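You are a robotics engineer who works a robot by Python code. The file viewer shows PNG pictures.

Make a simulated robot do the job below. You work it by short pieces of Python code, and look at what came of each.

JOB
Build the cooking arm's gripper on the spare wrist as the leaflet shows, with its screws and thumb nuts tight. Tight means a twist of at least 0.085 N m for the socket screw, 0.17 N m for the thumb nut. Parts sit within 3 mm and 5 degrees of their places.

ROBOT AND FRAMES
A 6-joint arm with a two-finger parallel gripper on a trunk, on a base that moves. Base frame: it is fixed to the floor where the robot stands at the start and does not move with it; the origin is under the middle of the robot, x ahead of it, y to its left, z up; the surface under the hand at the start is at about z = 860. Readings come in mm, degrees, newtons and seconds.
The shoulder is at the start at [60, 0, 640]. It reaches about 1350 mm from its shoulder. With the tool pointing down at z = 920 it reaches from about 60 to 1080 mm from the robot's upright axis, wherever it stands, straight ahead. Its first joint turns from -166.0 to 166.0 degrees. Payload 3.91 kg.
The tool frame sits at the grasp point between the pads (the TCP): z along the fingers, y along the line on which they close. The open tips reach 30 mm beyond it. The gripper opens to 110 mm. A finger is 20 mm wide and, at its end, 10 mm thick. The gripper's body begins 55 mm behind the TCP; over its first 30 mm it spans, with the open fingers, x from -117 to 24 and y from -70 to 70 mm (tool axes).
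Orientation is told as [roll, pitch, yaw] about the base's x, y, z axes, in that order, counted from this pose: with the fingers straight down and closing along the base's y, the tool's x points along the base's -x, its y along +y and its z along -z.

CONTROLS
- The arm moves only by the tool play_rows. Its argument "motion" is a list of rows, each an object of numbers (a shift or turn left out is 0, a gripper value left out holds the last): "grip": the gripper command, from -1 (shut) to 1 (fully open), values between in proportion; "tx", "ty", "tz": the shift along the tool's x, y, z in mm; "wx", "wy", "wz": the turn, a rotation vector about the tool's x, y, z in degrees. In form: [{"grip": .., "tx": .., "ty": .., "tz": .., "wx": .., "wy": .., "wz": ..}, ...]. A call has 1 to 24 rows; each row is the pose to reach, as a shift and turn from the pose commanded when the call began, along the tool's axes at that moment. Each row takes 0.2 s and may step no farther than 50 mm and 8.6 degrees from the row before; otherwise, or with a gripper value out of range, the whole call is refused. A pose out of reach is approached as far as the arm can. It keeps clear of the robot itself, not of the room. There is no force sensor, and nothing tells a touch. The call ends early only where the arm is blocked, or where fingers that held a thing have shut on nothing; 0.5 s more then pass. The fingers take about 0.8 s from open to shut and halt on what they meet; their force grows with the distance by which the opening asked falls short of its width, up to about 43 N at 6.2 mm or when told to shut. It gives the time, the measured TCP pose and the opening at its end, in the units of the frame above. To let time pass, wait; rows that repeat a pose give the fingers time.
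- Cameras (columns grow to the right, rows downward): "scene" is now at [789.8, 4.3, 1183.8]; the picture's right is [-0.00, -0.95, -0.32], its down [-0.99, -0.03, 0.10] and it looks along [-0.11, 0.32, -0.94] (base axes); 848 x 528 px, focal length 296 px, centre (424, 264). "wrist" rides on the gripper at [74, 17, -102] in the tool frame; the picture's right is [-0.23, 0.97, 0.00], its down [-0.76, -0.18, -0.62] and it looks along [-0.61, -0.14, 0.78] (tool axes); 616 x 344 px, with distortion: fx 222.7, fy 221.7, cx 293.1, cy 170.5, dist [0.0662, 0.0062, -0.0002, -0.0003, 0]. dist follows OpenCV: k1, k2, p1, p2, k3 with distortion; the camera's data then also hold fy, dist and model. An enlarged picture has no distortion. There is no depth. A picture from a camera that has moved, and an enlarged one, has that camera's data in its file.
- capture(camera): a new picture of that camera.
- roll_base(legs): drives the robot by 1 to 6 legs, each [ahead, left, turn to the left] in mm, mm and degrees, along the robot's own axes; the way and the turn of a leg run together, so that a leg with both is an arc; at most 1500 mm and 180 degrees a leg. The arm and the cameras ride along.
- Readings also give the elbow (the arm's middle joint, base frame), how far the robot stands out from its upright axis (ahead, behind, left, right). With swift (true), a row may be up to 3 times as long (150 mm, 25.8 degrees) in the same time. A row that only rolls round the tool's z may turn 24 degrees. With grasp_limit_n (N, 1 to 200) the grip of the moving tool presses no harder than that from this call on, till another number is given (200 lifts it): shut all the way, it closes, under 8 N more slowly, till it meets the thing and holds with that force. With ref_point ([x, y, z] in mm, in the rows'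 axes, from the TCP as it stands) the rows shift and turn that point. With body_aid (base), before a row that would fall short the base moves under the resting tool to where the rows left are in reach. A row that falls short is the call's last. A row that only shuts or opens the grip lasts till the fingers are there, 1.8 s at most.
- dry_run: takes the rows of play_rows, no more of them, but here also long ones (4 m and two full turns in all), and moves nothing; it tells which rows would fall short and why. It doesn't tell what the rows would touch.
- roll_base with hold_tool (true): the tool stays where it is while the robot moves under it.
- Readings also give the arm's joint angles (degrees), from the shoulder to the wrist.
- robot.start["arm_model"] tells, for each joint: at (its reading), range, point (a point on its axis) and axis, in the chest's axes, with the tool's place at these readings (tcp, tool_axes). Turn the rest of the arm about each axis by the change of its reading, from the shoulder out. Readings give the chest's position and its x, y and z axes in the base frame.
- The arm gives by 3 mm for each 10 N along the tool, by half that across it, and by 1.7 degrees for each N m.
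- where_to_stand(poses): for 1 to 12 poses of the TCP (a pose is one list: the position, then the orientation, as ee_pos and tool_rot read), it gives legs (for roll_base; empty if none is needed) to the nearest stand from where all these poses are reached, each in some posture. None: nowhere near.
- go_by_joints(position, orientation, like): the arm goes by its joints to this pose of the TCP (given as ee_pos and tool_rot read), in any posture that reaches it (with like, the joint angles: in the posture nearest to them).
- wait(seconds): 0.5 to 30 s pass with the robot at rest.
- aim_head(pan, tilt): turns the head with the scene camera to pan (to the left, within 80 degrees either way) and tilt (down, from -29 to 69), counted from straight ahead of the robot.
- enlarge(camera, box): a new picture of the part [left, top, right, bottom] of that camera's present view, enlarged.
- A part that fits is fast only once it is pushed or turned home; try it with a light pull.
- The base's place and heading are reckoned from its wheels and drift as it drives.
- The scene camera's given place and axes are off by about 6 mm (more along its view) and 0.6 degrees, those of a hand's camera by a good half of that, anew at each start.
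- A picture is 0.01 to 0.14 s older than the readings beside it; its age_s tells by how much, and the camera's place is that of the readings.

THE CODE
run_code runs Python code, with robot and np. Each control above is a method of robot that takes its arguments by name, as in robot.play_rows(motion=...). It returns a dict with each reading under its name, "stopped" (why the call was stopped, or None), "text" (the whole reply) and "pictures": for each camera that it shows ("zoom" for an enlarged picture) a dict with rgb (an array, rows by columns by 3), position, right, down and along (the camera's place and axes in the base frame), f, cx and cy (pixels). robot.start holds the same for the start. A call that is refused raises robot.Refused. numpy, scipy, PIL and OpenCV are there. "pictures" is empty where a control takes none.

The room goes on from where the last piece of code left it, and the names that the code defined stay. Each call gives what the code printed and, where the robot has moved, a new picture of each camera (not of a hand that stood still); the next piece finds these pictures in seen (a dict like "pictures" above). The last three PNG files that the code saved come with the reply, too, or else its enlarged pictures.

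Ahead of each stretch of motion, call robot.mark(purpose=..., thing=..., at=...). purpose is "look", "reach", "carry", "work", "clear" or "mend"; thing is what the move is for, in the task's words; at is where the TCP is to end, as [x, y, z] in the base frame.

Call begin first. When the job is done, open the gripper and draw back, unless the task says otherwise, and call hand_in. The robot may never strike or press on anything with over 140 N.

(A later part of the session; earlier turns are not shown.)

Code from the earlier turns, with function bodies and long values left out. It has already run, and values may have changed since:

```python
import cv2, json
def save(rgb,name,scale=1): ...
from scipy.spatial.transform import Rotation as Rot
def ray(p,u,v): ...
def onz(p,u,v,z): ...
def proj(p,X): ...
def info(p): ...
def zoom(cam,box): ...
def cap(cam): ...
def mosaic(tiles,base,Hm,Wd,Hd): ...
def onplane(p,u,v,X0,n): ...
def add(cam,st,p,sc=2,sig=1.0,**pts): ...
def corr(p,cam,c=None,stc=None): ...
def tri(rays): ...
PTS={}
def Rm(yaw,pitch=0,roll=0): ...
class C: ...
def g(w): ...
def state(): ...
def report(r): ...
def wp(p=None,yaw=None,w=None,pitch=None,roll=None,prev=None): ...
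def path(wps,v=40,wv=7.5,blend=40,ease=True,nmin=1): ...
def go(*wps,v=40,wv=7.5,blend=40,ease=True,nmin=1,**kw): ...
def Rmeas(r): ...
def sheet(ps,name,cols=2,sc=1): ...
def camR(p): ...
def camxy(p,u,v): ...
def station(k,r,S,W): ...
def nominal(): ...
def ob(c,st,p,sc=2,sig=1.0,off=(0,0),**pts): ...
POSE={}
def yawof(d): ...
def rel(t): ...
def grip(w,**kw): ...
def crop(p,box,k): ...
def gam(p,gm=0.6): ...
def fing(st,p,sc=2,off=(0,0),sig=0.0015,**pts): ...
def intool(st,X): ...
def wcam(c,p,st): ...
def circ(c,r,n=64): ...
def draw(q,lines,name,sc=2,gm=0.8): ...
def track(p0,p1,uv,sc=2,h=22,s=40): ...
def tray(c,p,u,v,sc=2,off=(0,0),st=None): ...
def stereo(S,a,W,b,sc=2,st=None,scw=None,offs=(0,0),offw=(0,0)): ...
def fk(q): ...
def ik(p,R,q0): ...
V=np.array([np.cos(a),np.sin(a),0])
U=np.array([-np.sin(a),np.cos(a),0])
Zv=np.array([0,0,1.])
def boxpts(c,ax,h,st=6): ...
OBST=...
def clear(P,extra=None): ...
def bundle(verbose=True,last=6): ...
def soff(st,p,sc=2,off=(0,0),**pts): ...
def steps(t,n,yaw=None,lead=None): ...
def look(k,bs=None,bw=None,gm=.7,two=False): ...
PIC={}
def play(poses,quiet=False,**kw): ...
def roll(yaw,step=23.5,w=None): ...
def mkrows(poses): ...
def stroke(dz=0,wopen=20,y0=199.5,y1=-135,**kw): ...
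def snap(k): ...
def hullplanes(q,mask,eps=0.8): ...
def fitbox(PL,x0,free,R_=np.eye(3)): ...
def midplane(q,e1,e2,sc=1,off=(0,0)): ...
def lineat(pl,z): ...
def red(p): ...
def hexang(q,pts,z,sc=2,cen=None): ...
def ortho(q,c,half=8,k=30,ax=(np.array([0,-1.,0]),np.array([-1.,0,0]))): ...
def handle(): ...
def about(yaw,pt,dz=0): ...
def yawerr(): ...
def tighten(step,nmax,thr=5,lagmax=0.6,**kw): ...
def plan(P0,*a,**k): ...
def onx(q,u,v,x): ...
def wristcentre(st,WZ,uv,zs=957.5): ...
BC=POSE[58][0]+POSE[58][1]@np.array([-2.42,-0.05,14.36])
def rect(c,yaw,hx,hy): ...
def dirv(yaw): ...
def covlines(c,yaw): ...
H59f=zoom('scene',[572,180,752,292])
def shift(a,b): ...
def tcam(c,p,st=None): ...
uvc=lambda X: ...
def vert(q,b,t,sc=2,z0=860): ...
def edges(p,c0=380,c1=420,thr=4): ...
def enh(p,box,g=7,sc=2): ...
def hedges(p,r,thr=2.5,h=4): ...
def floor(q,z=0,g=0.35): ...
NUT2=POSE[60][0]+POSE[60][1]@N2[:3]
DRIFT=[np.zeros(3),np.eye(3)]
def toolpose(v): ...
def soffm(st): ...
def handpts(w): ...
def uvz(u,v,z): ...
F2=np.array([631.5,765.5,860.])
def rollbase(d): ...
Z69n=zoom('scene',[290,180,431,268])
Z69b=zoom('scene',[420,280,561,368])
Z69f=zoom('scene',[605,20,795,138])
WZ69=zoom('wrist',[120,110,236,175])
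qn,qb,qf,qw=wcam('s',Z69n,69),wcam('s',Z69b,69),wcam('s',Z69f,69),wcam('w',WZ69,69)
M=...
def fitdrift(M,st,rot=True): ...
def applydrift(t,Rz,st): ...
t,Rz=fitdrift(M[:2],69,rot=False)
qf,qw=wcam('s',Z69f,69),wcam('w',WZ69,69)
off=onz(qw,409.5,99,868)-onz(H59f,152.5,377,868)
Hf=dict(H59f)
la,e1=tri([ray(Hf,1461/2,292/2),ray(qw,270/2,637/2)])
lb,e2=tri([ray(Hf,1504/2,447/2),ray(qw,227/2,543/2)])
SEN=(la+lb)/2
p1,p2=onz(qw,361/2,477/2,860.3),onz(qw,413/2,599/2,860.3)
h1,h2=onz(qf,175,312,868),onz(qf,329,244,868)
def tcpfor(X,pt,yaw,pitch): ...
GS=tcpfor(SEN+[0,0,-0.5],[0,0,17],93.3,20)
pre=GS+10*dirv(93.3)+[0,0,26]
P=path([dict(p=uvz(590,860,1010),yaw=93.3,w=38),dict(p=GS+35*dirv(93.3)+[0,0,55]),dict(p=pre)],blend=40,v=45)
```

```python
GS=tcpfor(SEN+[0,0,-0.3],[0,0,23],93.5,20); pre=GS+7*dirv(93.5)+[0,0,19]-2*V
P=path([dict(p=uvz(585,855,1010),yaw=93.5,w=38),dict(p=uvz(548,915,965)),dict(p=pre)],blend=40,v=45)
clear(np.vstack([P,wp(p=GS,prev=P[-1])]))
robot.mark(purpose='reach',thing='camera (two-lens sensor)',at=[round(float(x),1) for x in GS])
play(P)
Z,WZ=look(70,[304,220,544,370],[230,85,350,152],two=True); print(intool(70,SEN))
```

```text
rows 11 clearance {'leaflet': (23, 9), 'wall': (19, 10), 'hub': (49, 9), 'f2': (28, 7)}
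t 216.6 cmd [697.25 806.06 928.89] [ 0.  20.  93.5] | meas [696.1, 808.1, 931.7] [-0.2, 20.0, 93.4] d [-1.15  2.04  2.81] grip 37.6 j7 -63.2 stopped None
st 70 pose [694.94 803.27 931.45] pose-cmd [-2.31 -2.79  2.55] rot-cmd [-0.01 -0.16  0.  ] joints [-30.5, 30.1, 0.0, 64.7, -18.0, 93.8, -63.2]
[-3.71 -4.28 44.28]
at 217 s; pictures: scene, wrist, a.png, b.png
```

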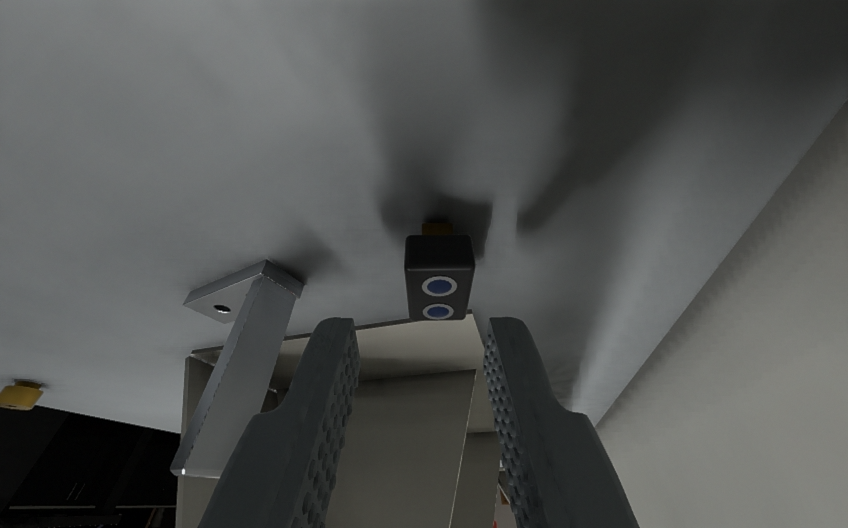

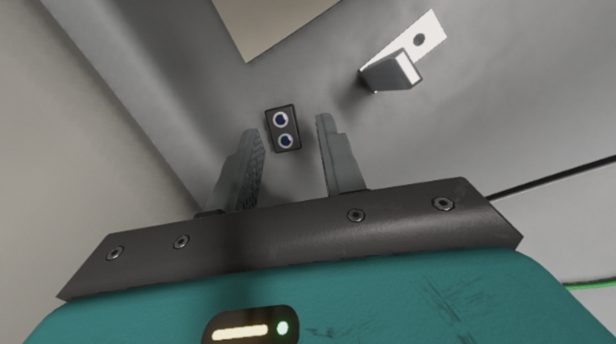

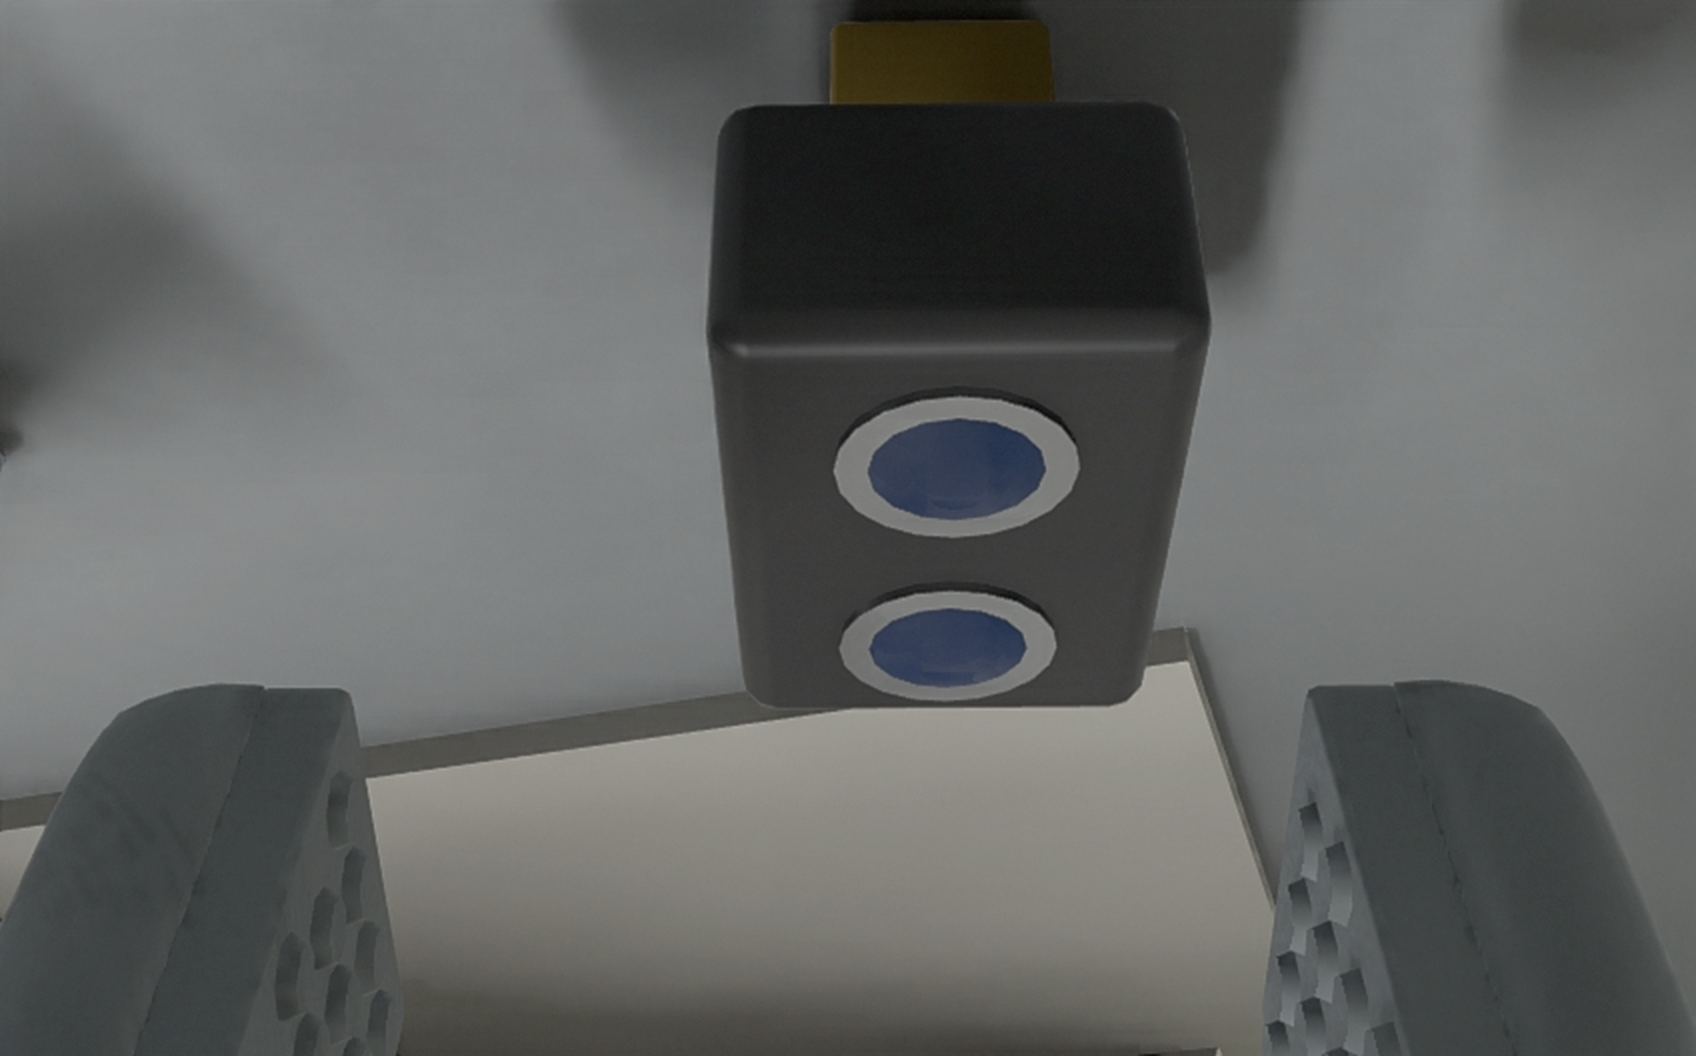

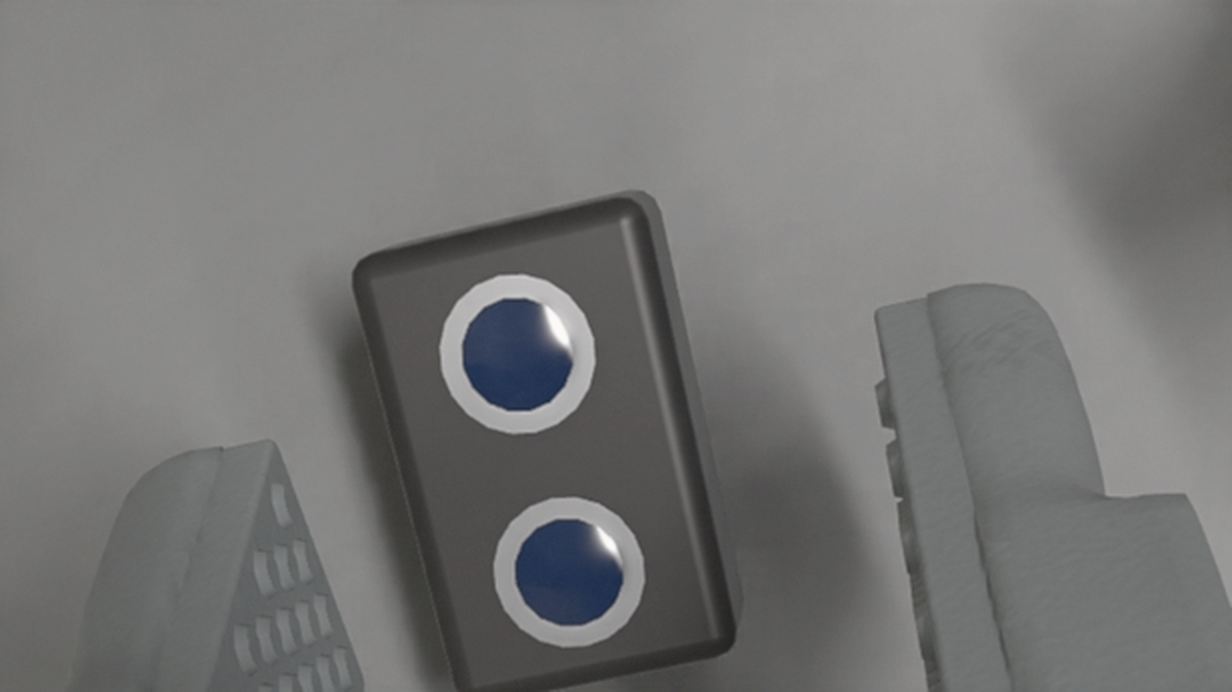

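```python
Z70,WZ70=Z,WZ
def world(st,x): return POSE[st][0]+POSE[st][1]@np.array(x[:3])
a=stereo(Z,(957,471),WZ,(569,572),st=70); b=stereo(Z,(948,649),WZ,(518,354),st=70); print(a,b); A,B=world(70,a),world(70,b); print(A,B,np.degrees(np.arctan2(*(A-B)[1::-1])))
SEN=(A+B)/2
print('tip',stereo(Z,(1310,687),WZ,(364,690),st=70))
q=wcam('s',Z,70); print('plug',[((onz(q,u/2,v/2,860.3)-SEN)@np.array([dirv(93.5),dirv(183.5),Zv]).T) for u,v in ((832,22),(1048,19))])
def boxlines(c,yaw,hx,hy,z0,z1):
    a=rect(np.array(c)+[0,0,z0],yaw,hx,hy); b=rect(np.array(c)+[0,0,z1],yaw,hx,hy); return [a,b]+[np.array([a[i],b[i]]) for i in range(4)]
_=draw(q,boxlines(SEN,93.5,16.5,10.5,-0.5,-18.5)+boxlines(SEN,93.5,10.5,5.3,-18.5,-28.5),'a.png')
Z70f=zoom('scene',[100,240,484,479]); WZ70f=zoom('wrist',[320,4,490,99]); sheet([gam(Z70f,.7),gam(WZ70f,.8)],'b.png')
```

```text
[-11.42  -5.78  42.26   0.19] [ 3.58 -5.86 47.76  0.22]
[701.06 799.9  887.84] [702.11 783.96 887.81] 93.78757054483236
tip [ -9.92 -19.55  29.29   0.05]
plug [array([  9.81,   5.62, -27.53]), array([  9.93,  -5.79, -27.53])]
b.png cell 900 600
at 217 s; pictures: a.png, b.png
```

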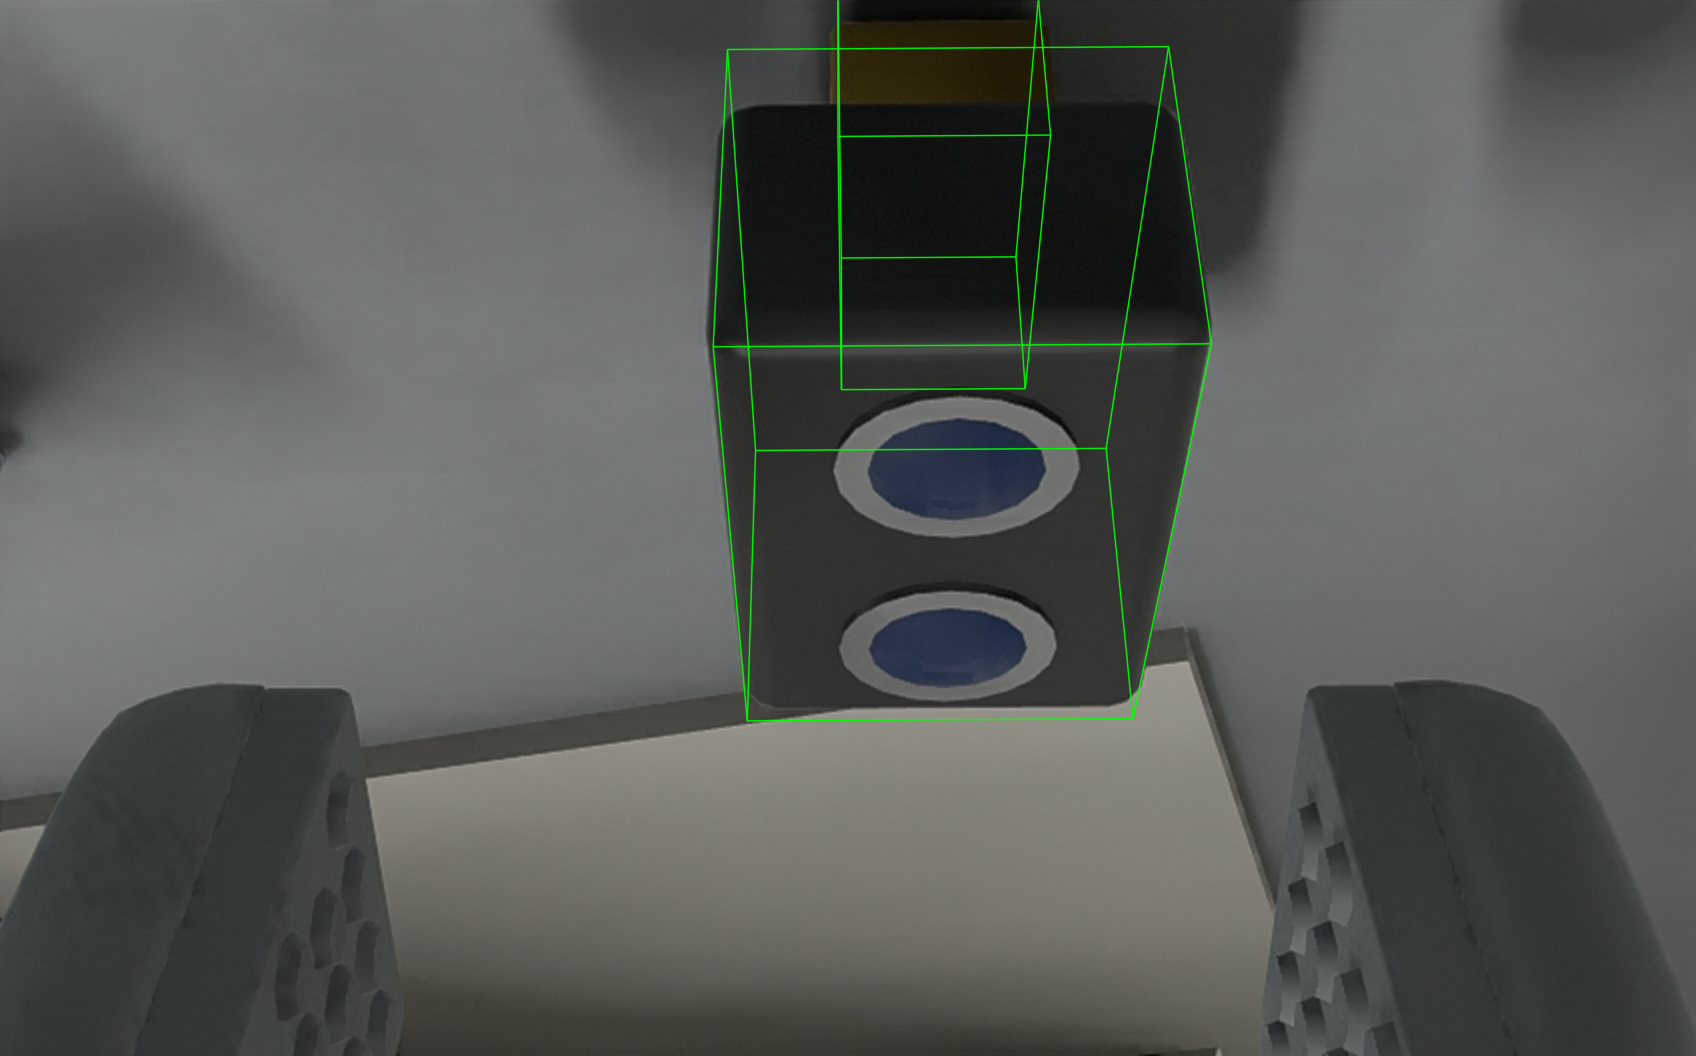

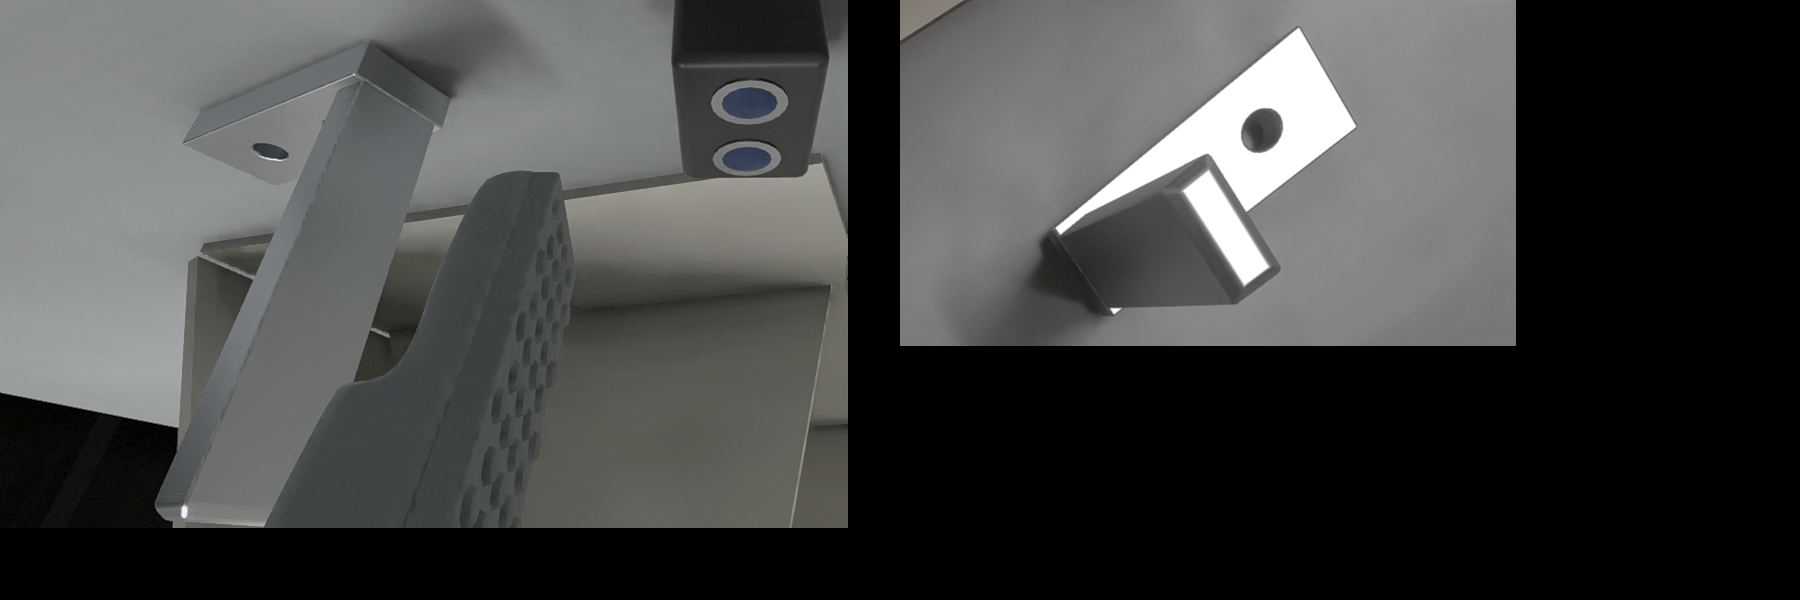

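```python
q=tcam('s',PIC[63][2],63); b63=intool(63,BC); print(b63)
def onplane(q,u,v,p0,n):
    o,d=ray(q,u,v); return o+d*((np.array(p0)-o)@n)/(d@n)
print('stud base',b63[2]-onplane(q,835/2,799/2,[54.3,0,0],np.array([1.,0,0]))[2],'pin base',b63[2]-onplane(q,832/2,685/2,[32.8,0,0],np.array([1.,0,0]))[2])
print('slider corner',stereo(PIC[64][2],(357,372),PIC[64][3],(305,188),sc=1,st=64),intool(64,BC))
q=wcam('s',Z70,70)
_=draw(q,boxlines(SEN,93.7,16,11,-0.8,-16.8)+boxlines(SEN,93.7,10.6,5.6,-16.8,-26.8),'a.png')
_=draw(wcam('w',WZ70,70),boxlines(SEN,93.7,16,11,-0.8,-16.8),'b.png')
for a,b in (((270,151),(362,130)),((357,74),(213,316)),((182,144),(457,126)),((442,128),(153,232))): x=stereo(Z70f,a,WZ70f,b,sc=1,st=70); print(world(70,x),x[3])
```

```text
[-0.55  0.06 35.35]
stud base 9.210435903257768 pin base 8.984589507908353
slider corner [20.58 10.37 13.64  0.25] [ 0.63  0.3  22.27]
[601.49 747.73 867.8 ] 0.3328129902109819
[630.62 777.28 867.99] 0.7215350018070983
[584.33 750.01 867.94] 0.19624169299226701
[641.54 759.41 868.04] 0.46430507415995076
at 217 s; pictures: a.png, b.png
```

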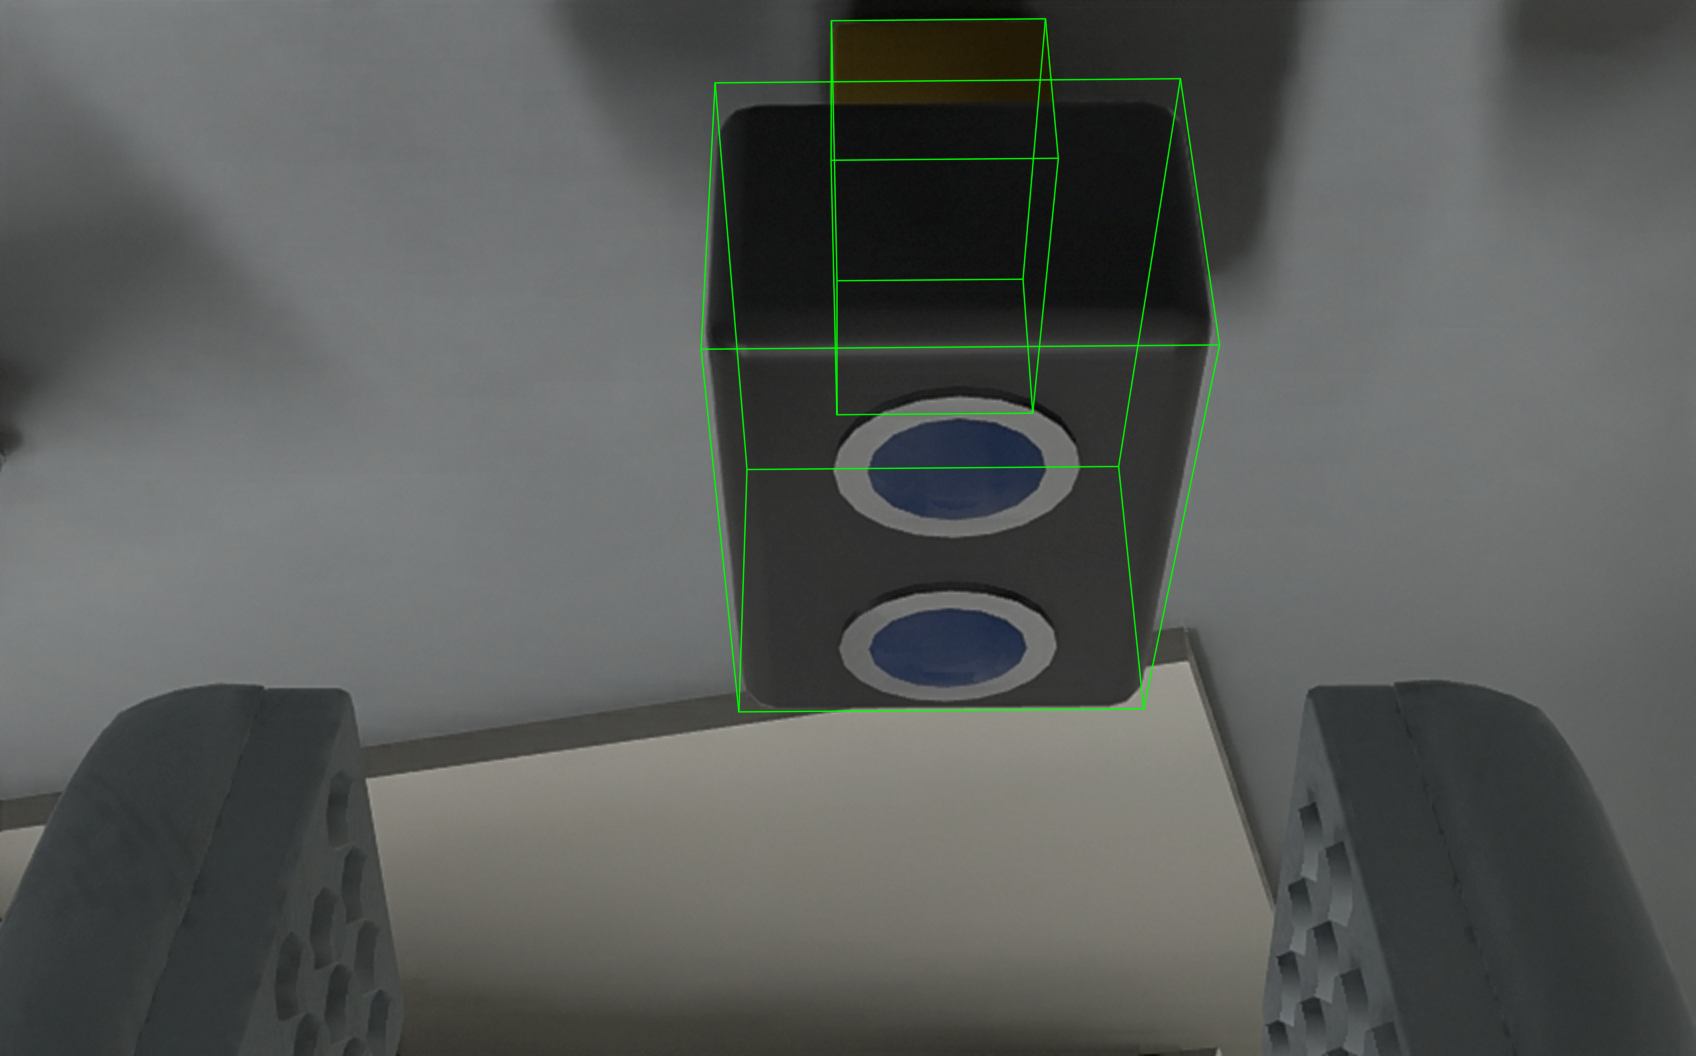

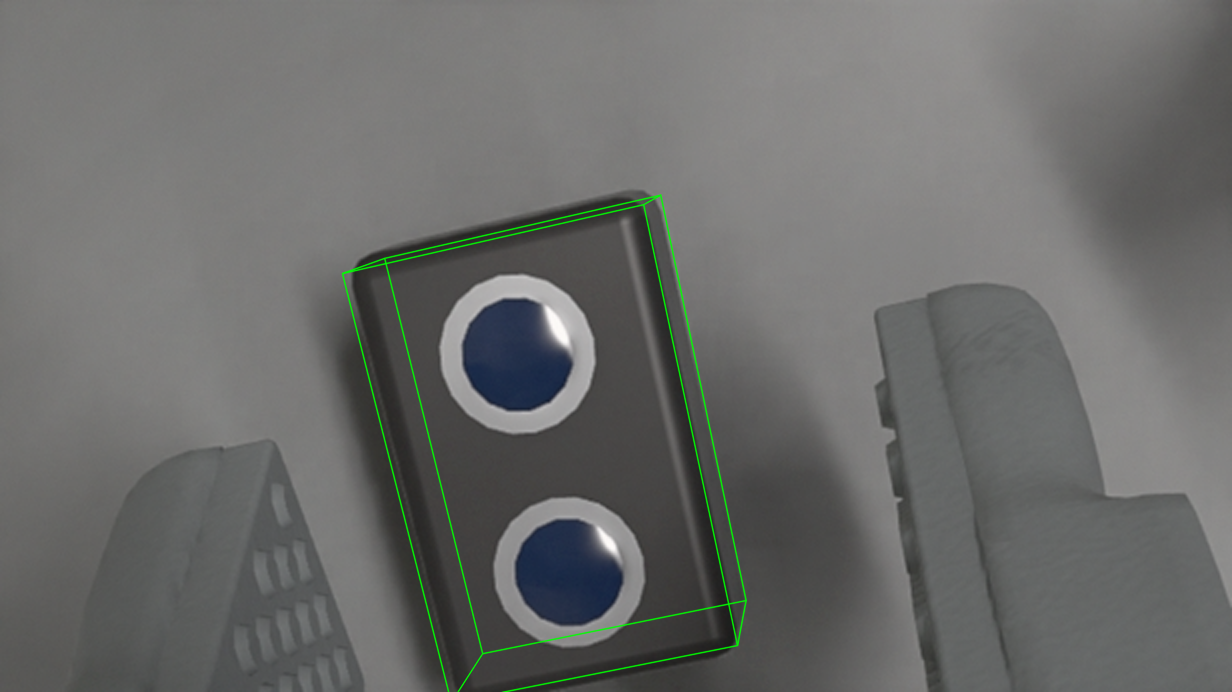

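```python
F2c=np.array([[630.62,777.28,868],[584.33,750.01,868],[641.54,759.41,868]])
play(steps([-3.0,-5.5,21.7],4,yaw=93.7,lead=2))
snap(71); e=intool(71,SEN); print(e)
if abs(e[1])<1.0 and abs(e[2]-23.3)<0.8:
    grip(0,grasp_limit_n=200)
Z,WZ=look(72,[304,250,544,400],[230,95,350,162],two=True)
```

```text
t 217.7 cmd [703.02 801.8  907.48] [ 0.  20.  93.7] | meas [703.0, 806.2, 910.9] [-0.2, 20.1, 94.0] d [-0.02  4.4   3.42] grip 37.6 j7 -63.4 stopped None
st 71 pose [701.68 801.76 910.96] pose-cmd [-1.34 -0.04  3.49] rot-cmd [-0.1  -0.18  0.33] joints [-30.2, 30.7, 0.0, 66.0, -18.2, 91.9, -63.4]
[ 1.25  0.86 25.09]
st 72 pose [701.69 801.76 910.96] pose-cmd [-1.33 -0.05  3.49] rot-cmd [-0.1  -0.18  0.33] joints [-30.2, 30.7, 0.0, 66.0, -18.2, 91.9, -63.4]
at 218 s; pictures: scene, wrist, a.png, b.png
```

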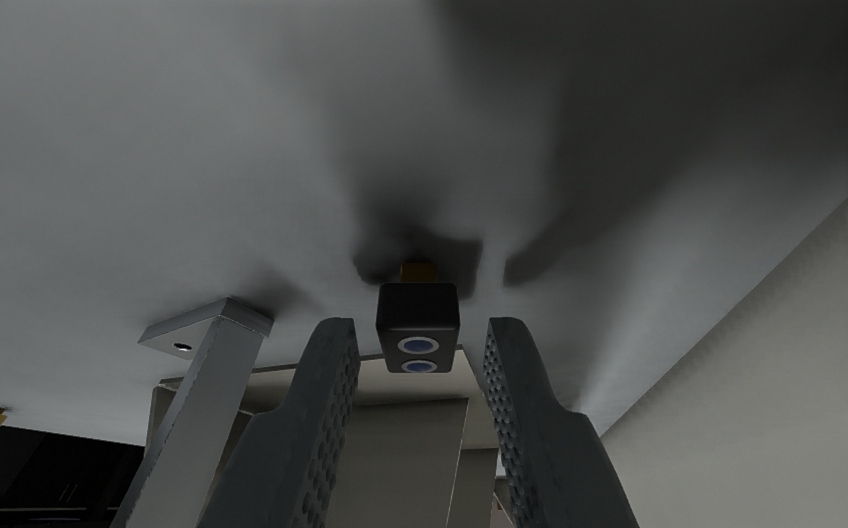

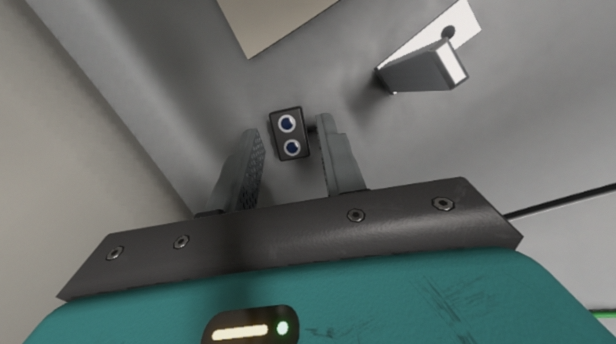

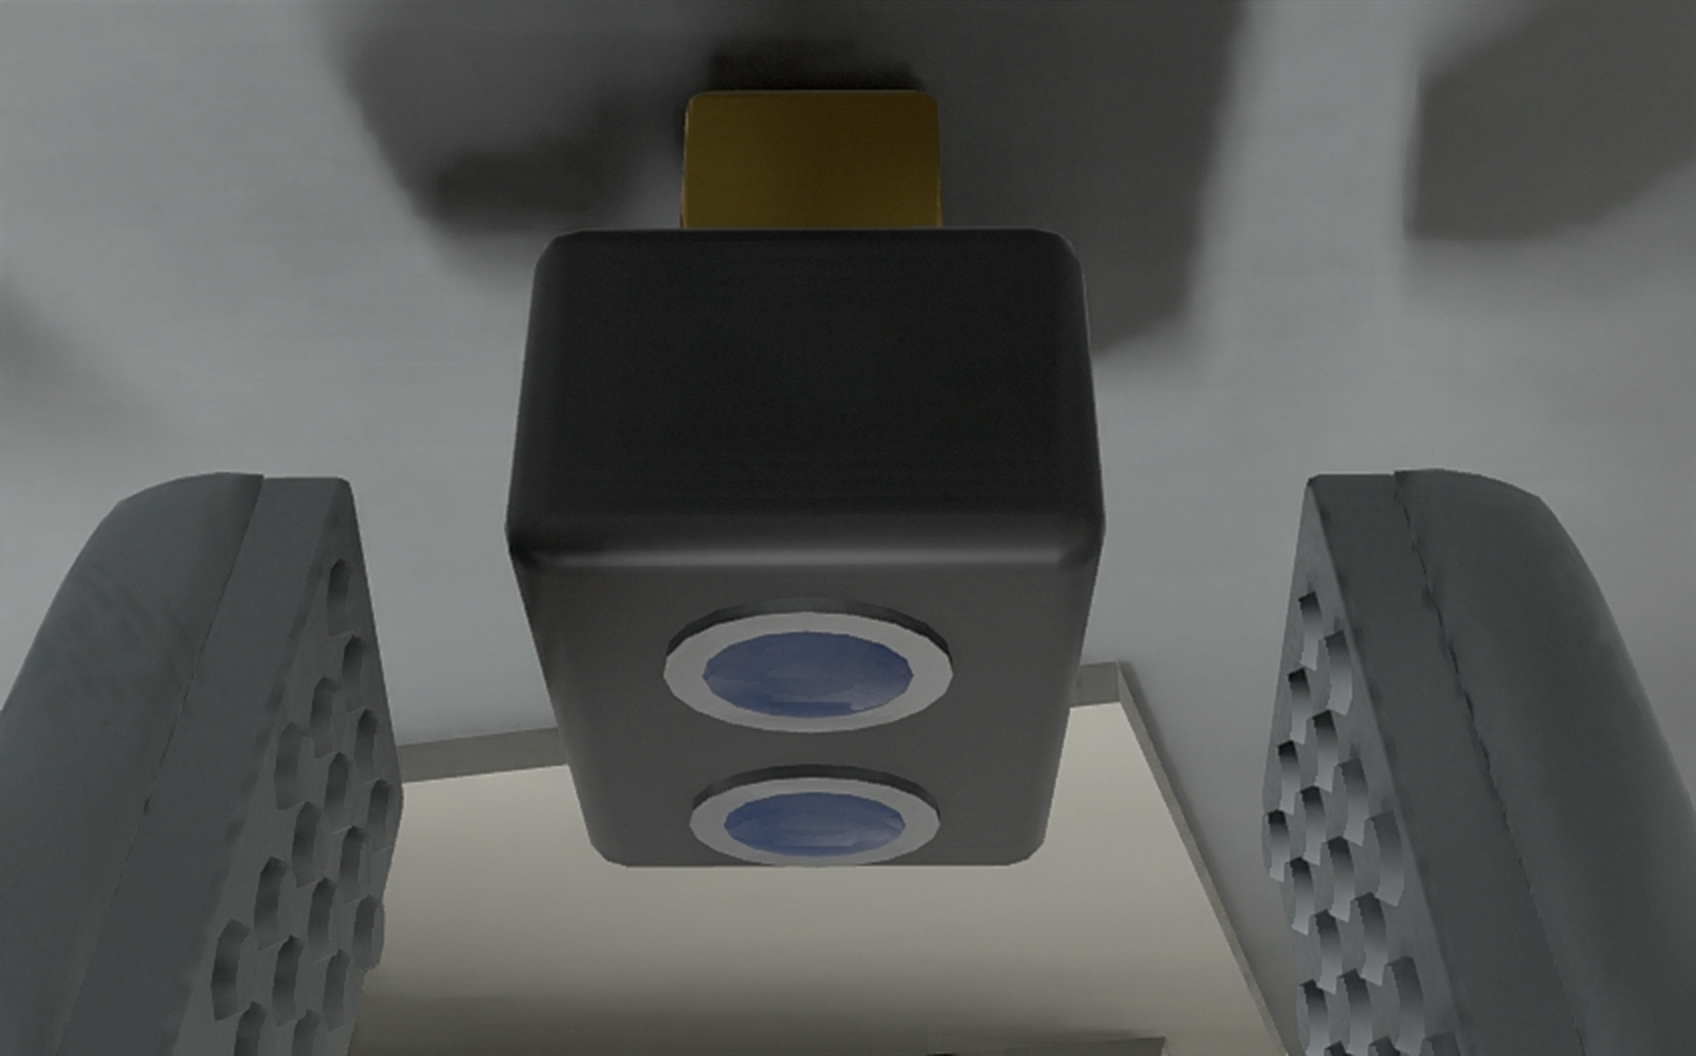

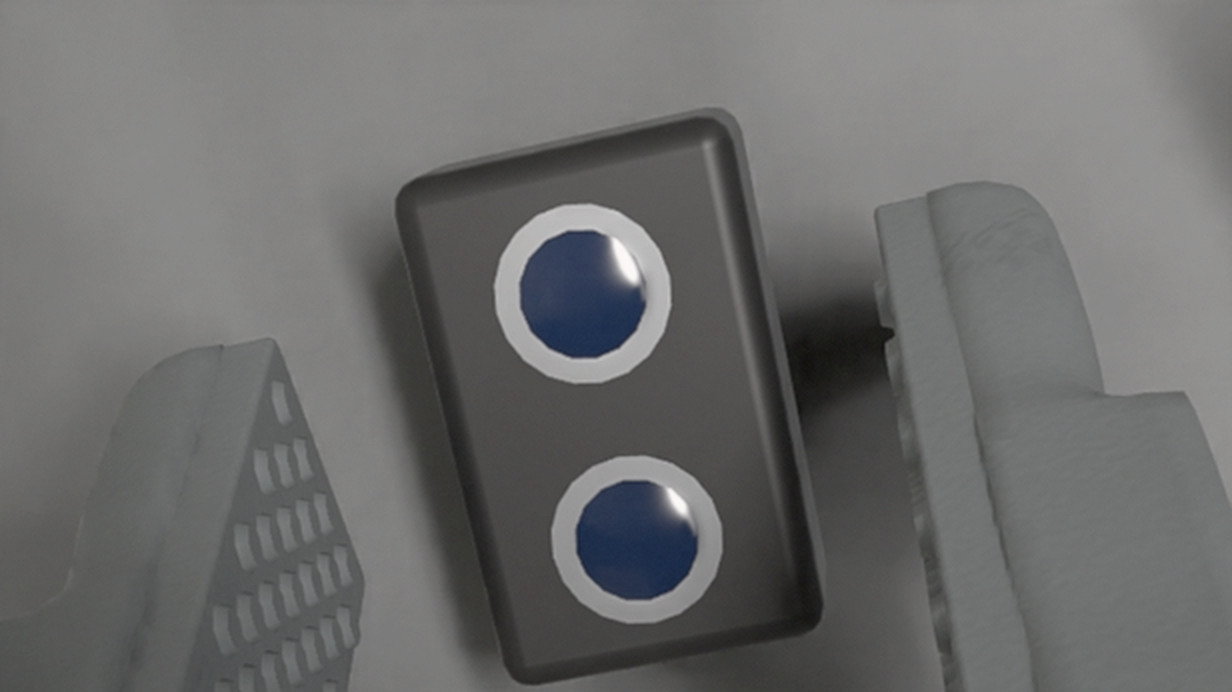

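```python
def lenses(p):
    a=p['rgb'].astype(float); m=((a[...,2]-a[...,0])>12)&(a[...,2]>1.25*a[...,0]); m=cv2.morphologyEx(m.astype(np.uint8),cv2.MORPH_OPEN,np.ones((3,3)))
    cs=sorted(cv2.findContours(m,cv2.RETR_EXTERNAL,cv2.CHAIN_APPROX_NONE)[0],key=cv2.contourArea)[-2:]; out=[]
    for c in cs: M_=cv2.moments(cv2.convexHull(c)); out.append((M_['m10']/M_['m00']+.5,M_['m01']/M_['m00']+.5))
    return sorted(out,key=lambda x:x[1])
a=stereo(Z,(808,677),WZ,(637,540),st=72); b=stereo(Z,(815,826),WZ,(583,294),st=72); m=(a+b)[:3]/2; print(a,b,m, np.array(lenses(Z))*2,np.array(lenses(WZ))*2)
d=m-[-0.5,0,23.3]; print(d)
t=d*[0.7,0.5,1]
play([wp(p=rel(t),w=30),wp(p=rel(t),w=0)],grasp_limit_n=200)
Z,WZ=look(73,[304,250,544,400],[230,95,350,162],two=True)
```

```text
[-6.07  0.66 22.29  0.18] [ 8.93  0.69 27.82  0.2 ] [ 1.43  0.68 25.06] [[807.47 674.69]
 [813.6  824.32]] [[580.43 296.2 ]
 [635.06 541.82]]
[1.93 0.68 1.76]
t 218.4 cmd [702.8  799.91 906.28] [ 0.  20.  93.7] | meas [701.4, 804.5, 910.3] [-0.1, 20.1, 94.0] d [-1.4   4.59  4.02] grip 20.7 j7 -63.4 stopped None
st 73 pose [700.36 799.54 910.23] pose-cmd [-2.45 -0.37  3.94] rot-cmd [-0.11 -0.14  0.31] joints [-30.1, 30.5, 0.0, 66.3, -18.2, 91.7, -63.4]
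at 218 s; pictures: scene, wrist, a.png, b.png
```

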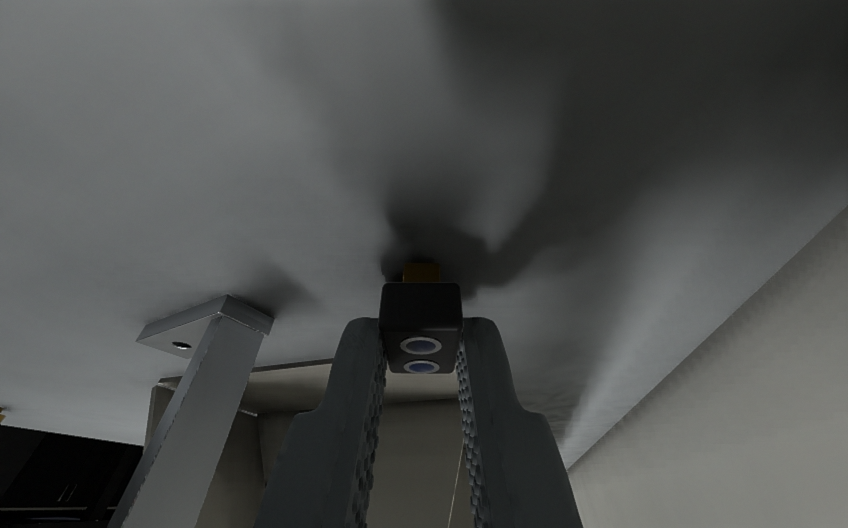

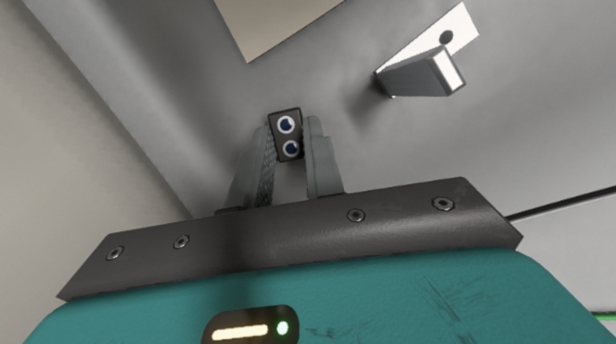

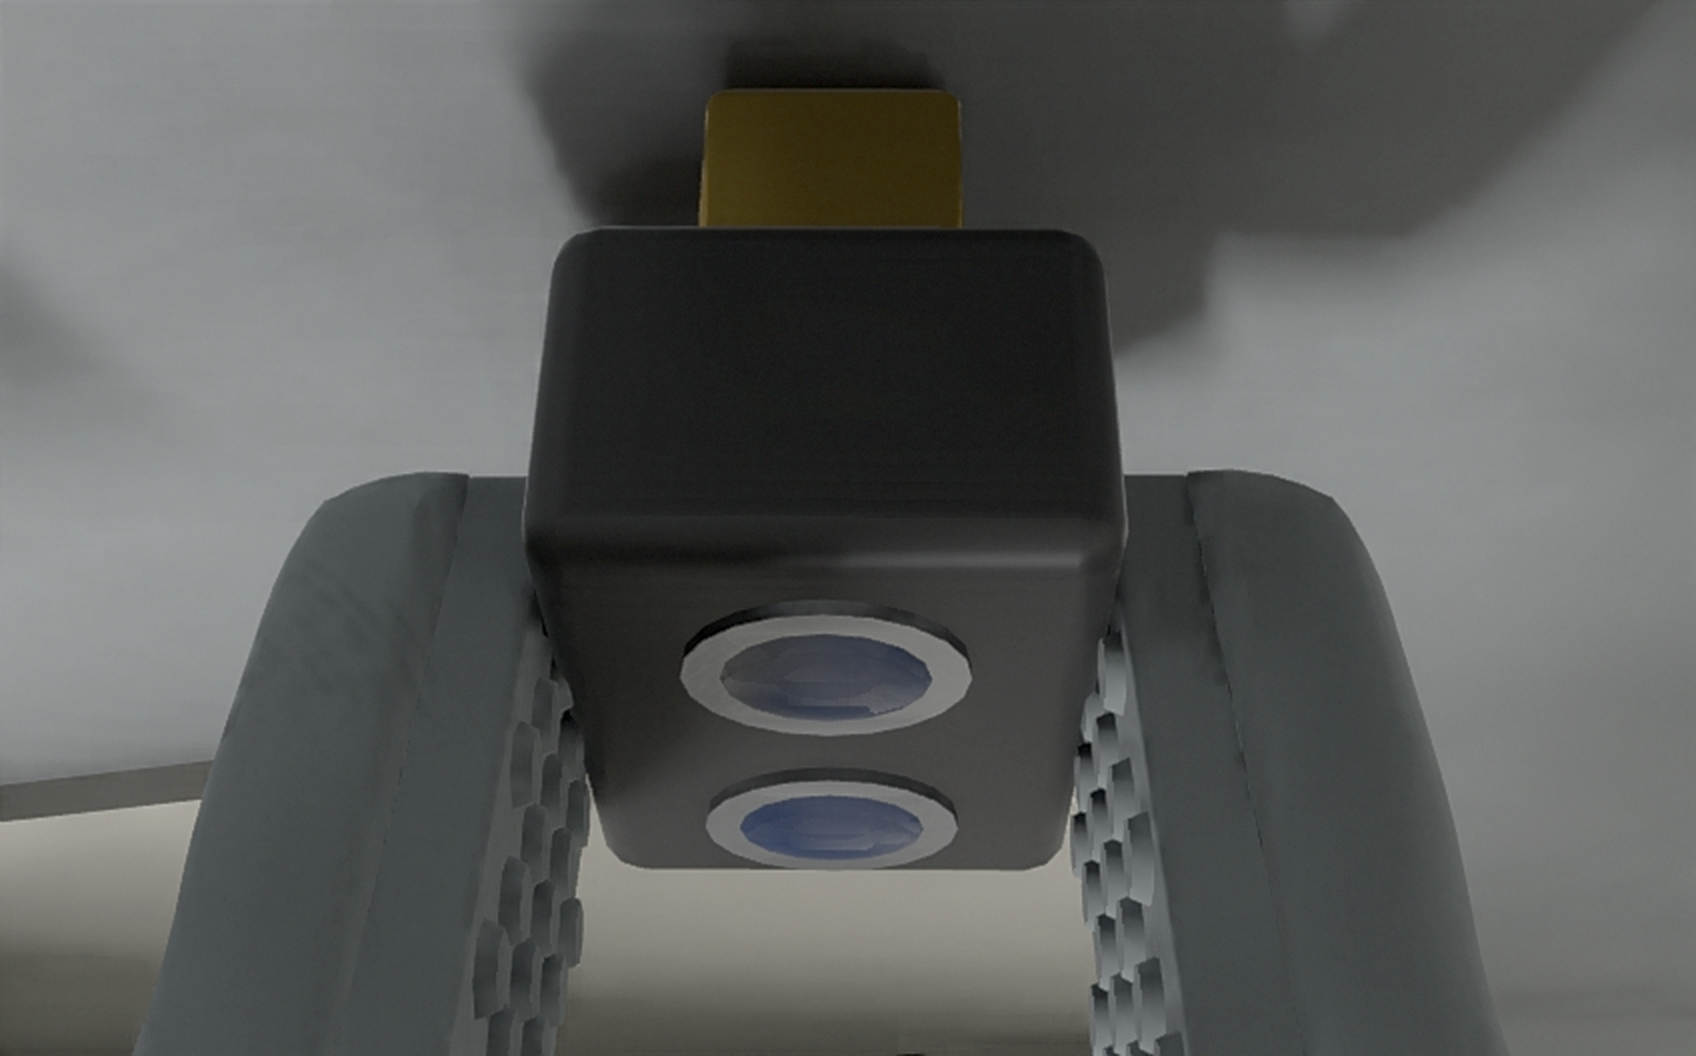

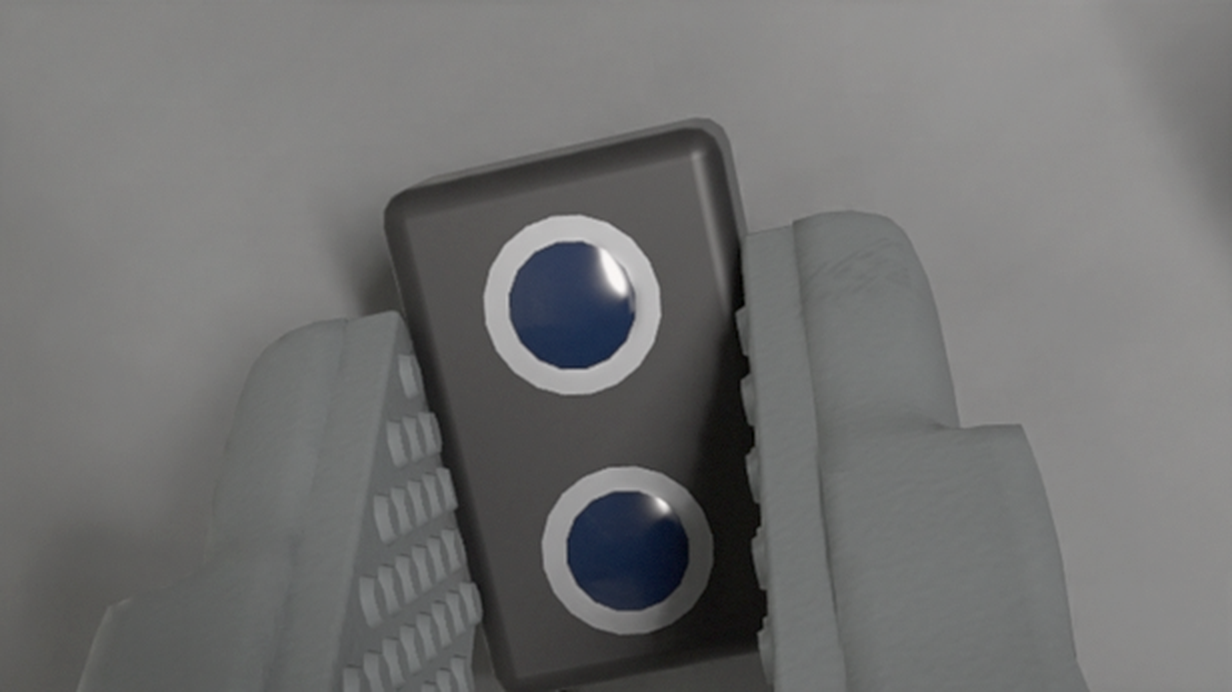

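```python
a=stereo(Z,(826,679),WZ,(628,550),st=73); b=stereo(Z,(832,828),WZ,(573,305),st=73); cS=(a+b)[:3]/2; print(a,b,cS,np.degrees(np.arctan2((b-a)[2],(b-a)[0])))
hov=tcpfor([*BC[:2],1045],cS,19.5,20)-[-2,0,3]; print(hov,uvc(hov))
P=path([dict(p=C.p+[0,0,22]+4*U),dict(p=uvz(570,905,985)),dict(p=uvz(560,700,1065),yaw=72),dict(p=uvz(330,610,1090),yaw=42),dict(p=hov-35*V+[0,0,28],yaw=19.5),dict(p=hov+[0,0,14]),dict(p=hov)],blend=70,v=46)
senpts=boxpts([0,0,0],np.eye(3),[17,11,14],4); senpts=cS+(senpts+[0,0,-14])@Rm(0,20)
clear(P[:-2],senpts); print(np.array([np.append(uvc(q[:3]),q[3]) for q in P]).round(0))
r=robot.dry_run(motion=mkrows(P[-24:])); print(r['text'])
```

```text
[-6.42 -0.03 21.86  0.21] [ 8.55 -0.05 27.39  0.23] [ 1.06 -0.04 24.63] 20.281558434149837
[ 588.44  326.39 1064.78] [ 111.2  663.6 1064.8]
rows 18 clearance {'leaflet': (24, 1), 'wall': (16, 0), 'asm': (17, 17), 'hub': (49, 1), 'f2': (23, 3)}
[[ 524.  929.  923.   94.]
 [ 542.  920.  951.   94.]
 [ 562.  896.  981.   92.]
 [ 567.  858. 1003.   89.]
 [ 566.  817. 1019.   84.]
 [ 564.  776. 1035.   80.]
 [ 558.  736. 1051.   75.]
 [ 536.  700. 1064.   70.]
 [ 500.  677. 1071.   64.]
 [ 460.  661. 1076.   59.]
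 [ 419.  645. 1080.   54.]
 [ 378.  629. 1085.   48.]
 [ 336.  619. 1088.   43.]
 [ 292.  615. 1090.   38.]
 [ 248.  617. 1091.   34.]
 [ 204.  621. 1092.   29.]
 [ 161.  625. 1092.   25.]
 [ 118.  636. 1089.   20.]
 [ 111.  660. 1078.   20.]
 [ 111.  664. 1065.   20.]]
every row is in reach
at 218 s; pictures: scene, wrist
```

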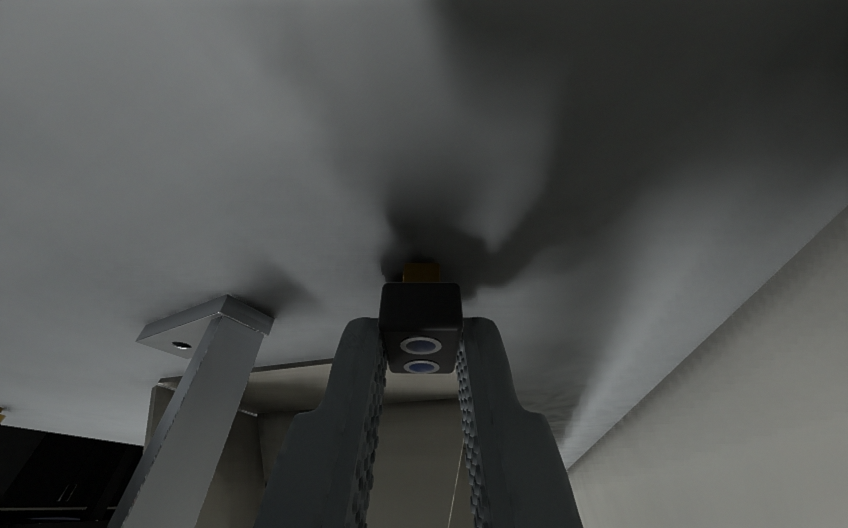

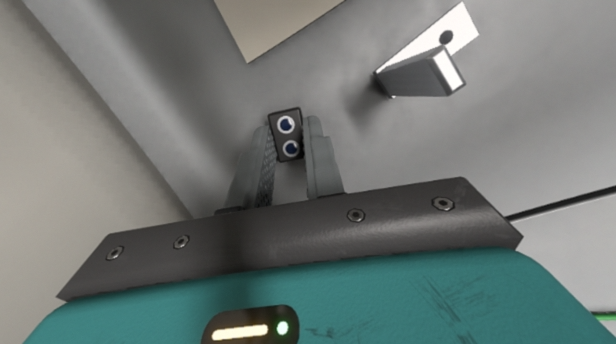

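```python
robot.mark(purpose='carry',thing='camera (two-lens sensor)',at=[586.5,326.4,1051])
play(P)
BSs=[304,215,544,385]
Z,WZ=look(74,[284,205,564,380],[200,70,380,171],two=True); print(world(74,cS)-BC, uvc(world(74,cS)-BC))
```

```text
t 223.5 cmd [ 588.44  326.39 1064.78] [ 0.  20.  19.5] | meas [586.3, 329.3, 1066.0] [0.0, 19.9, 19.8] d [-2.14  2.91  1.22] grip 20.7 j7 -27.4 stopped None
st 74 pose [ 585.49  324.58 1066.07] pose-cmd [-2.95 -1.81  1.29] rot-cmd [-0.02 -0.15  0.25] joints [5.7, 13.8, 0.0, 75.0, -9.1, 108.8, -27.4]
[-0.88 -1.86 34.78] [-1.5 -1.4 34.8]
at 223 s; pictures: scene, wrist, a.png, b.png
```

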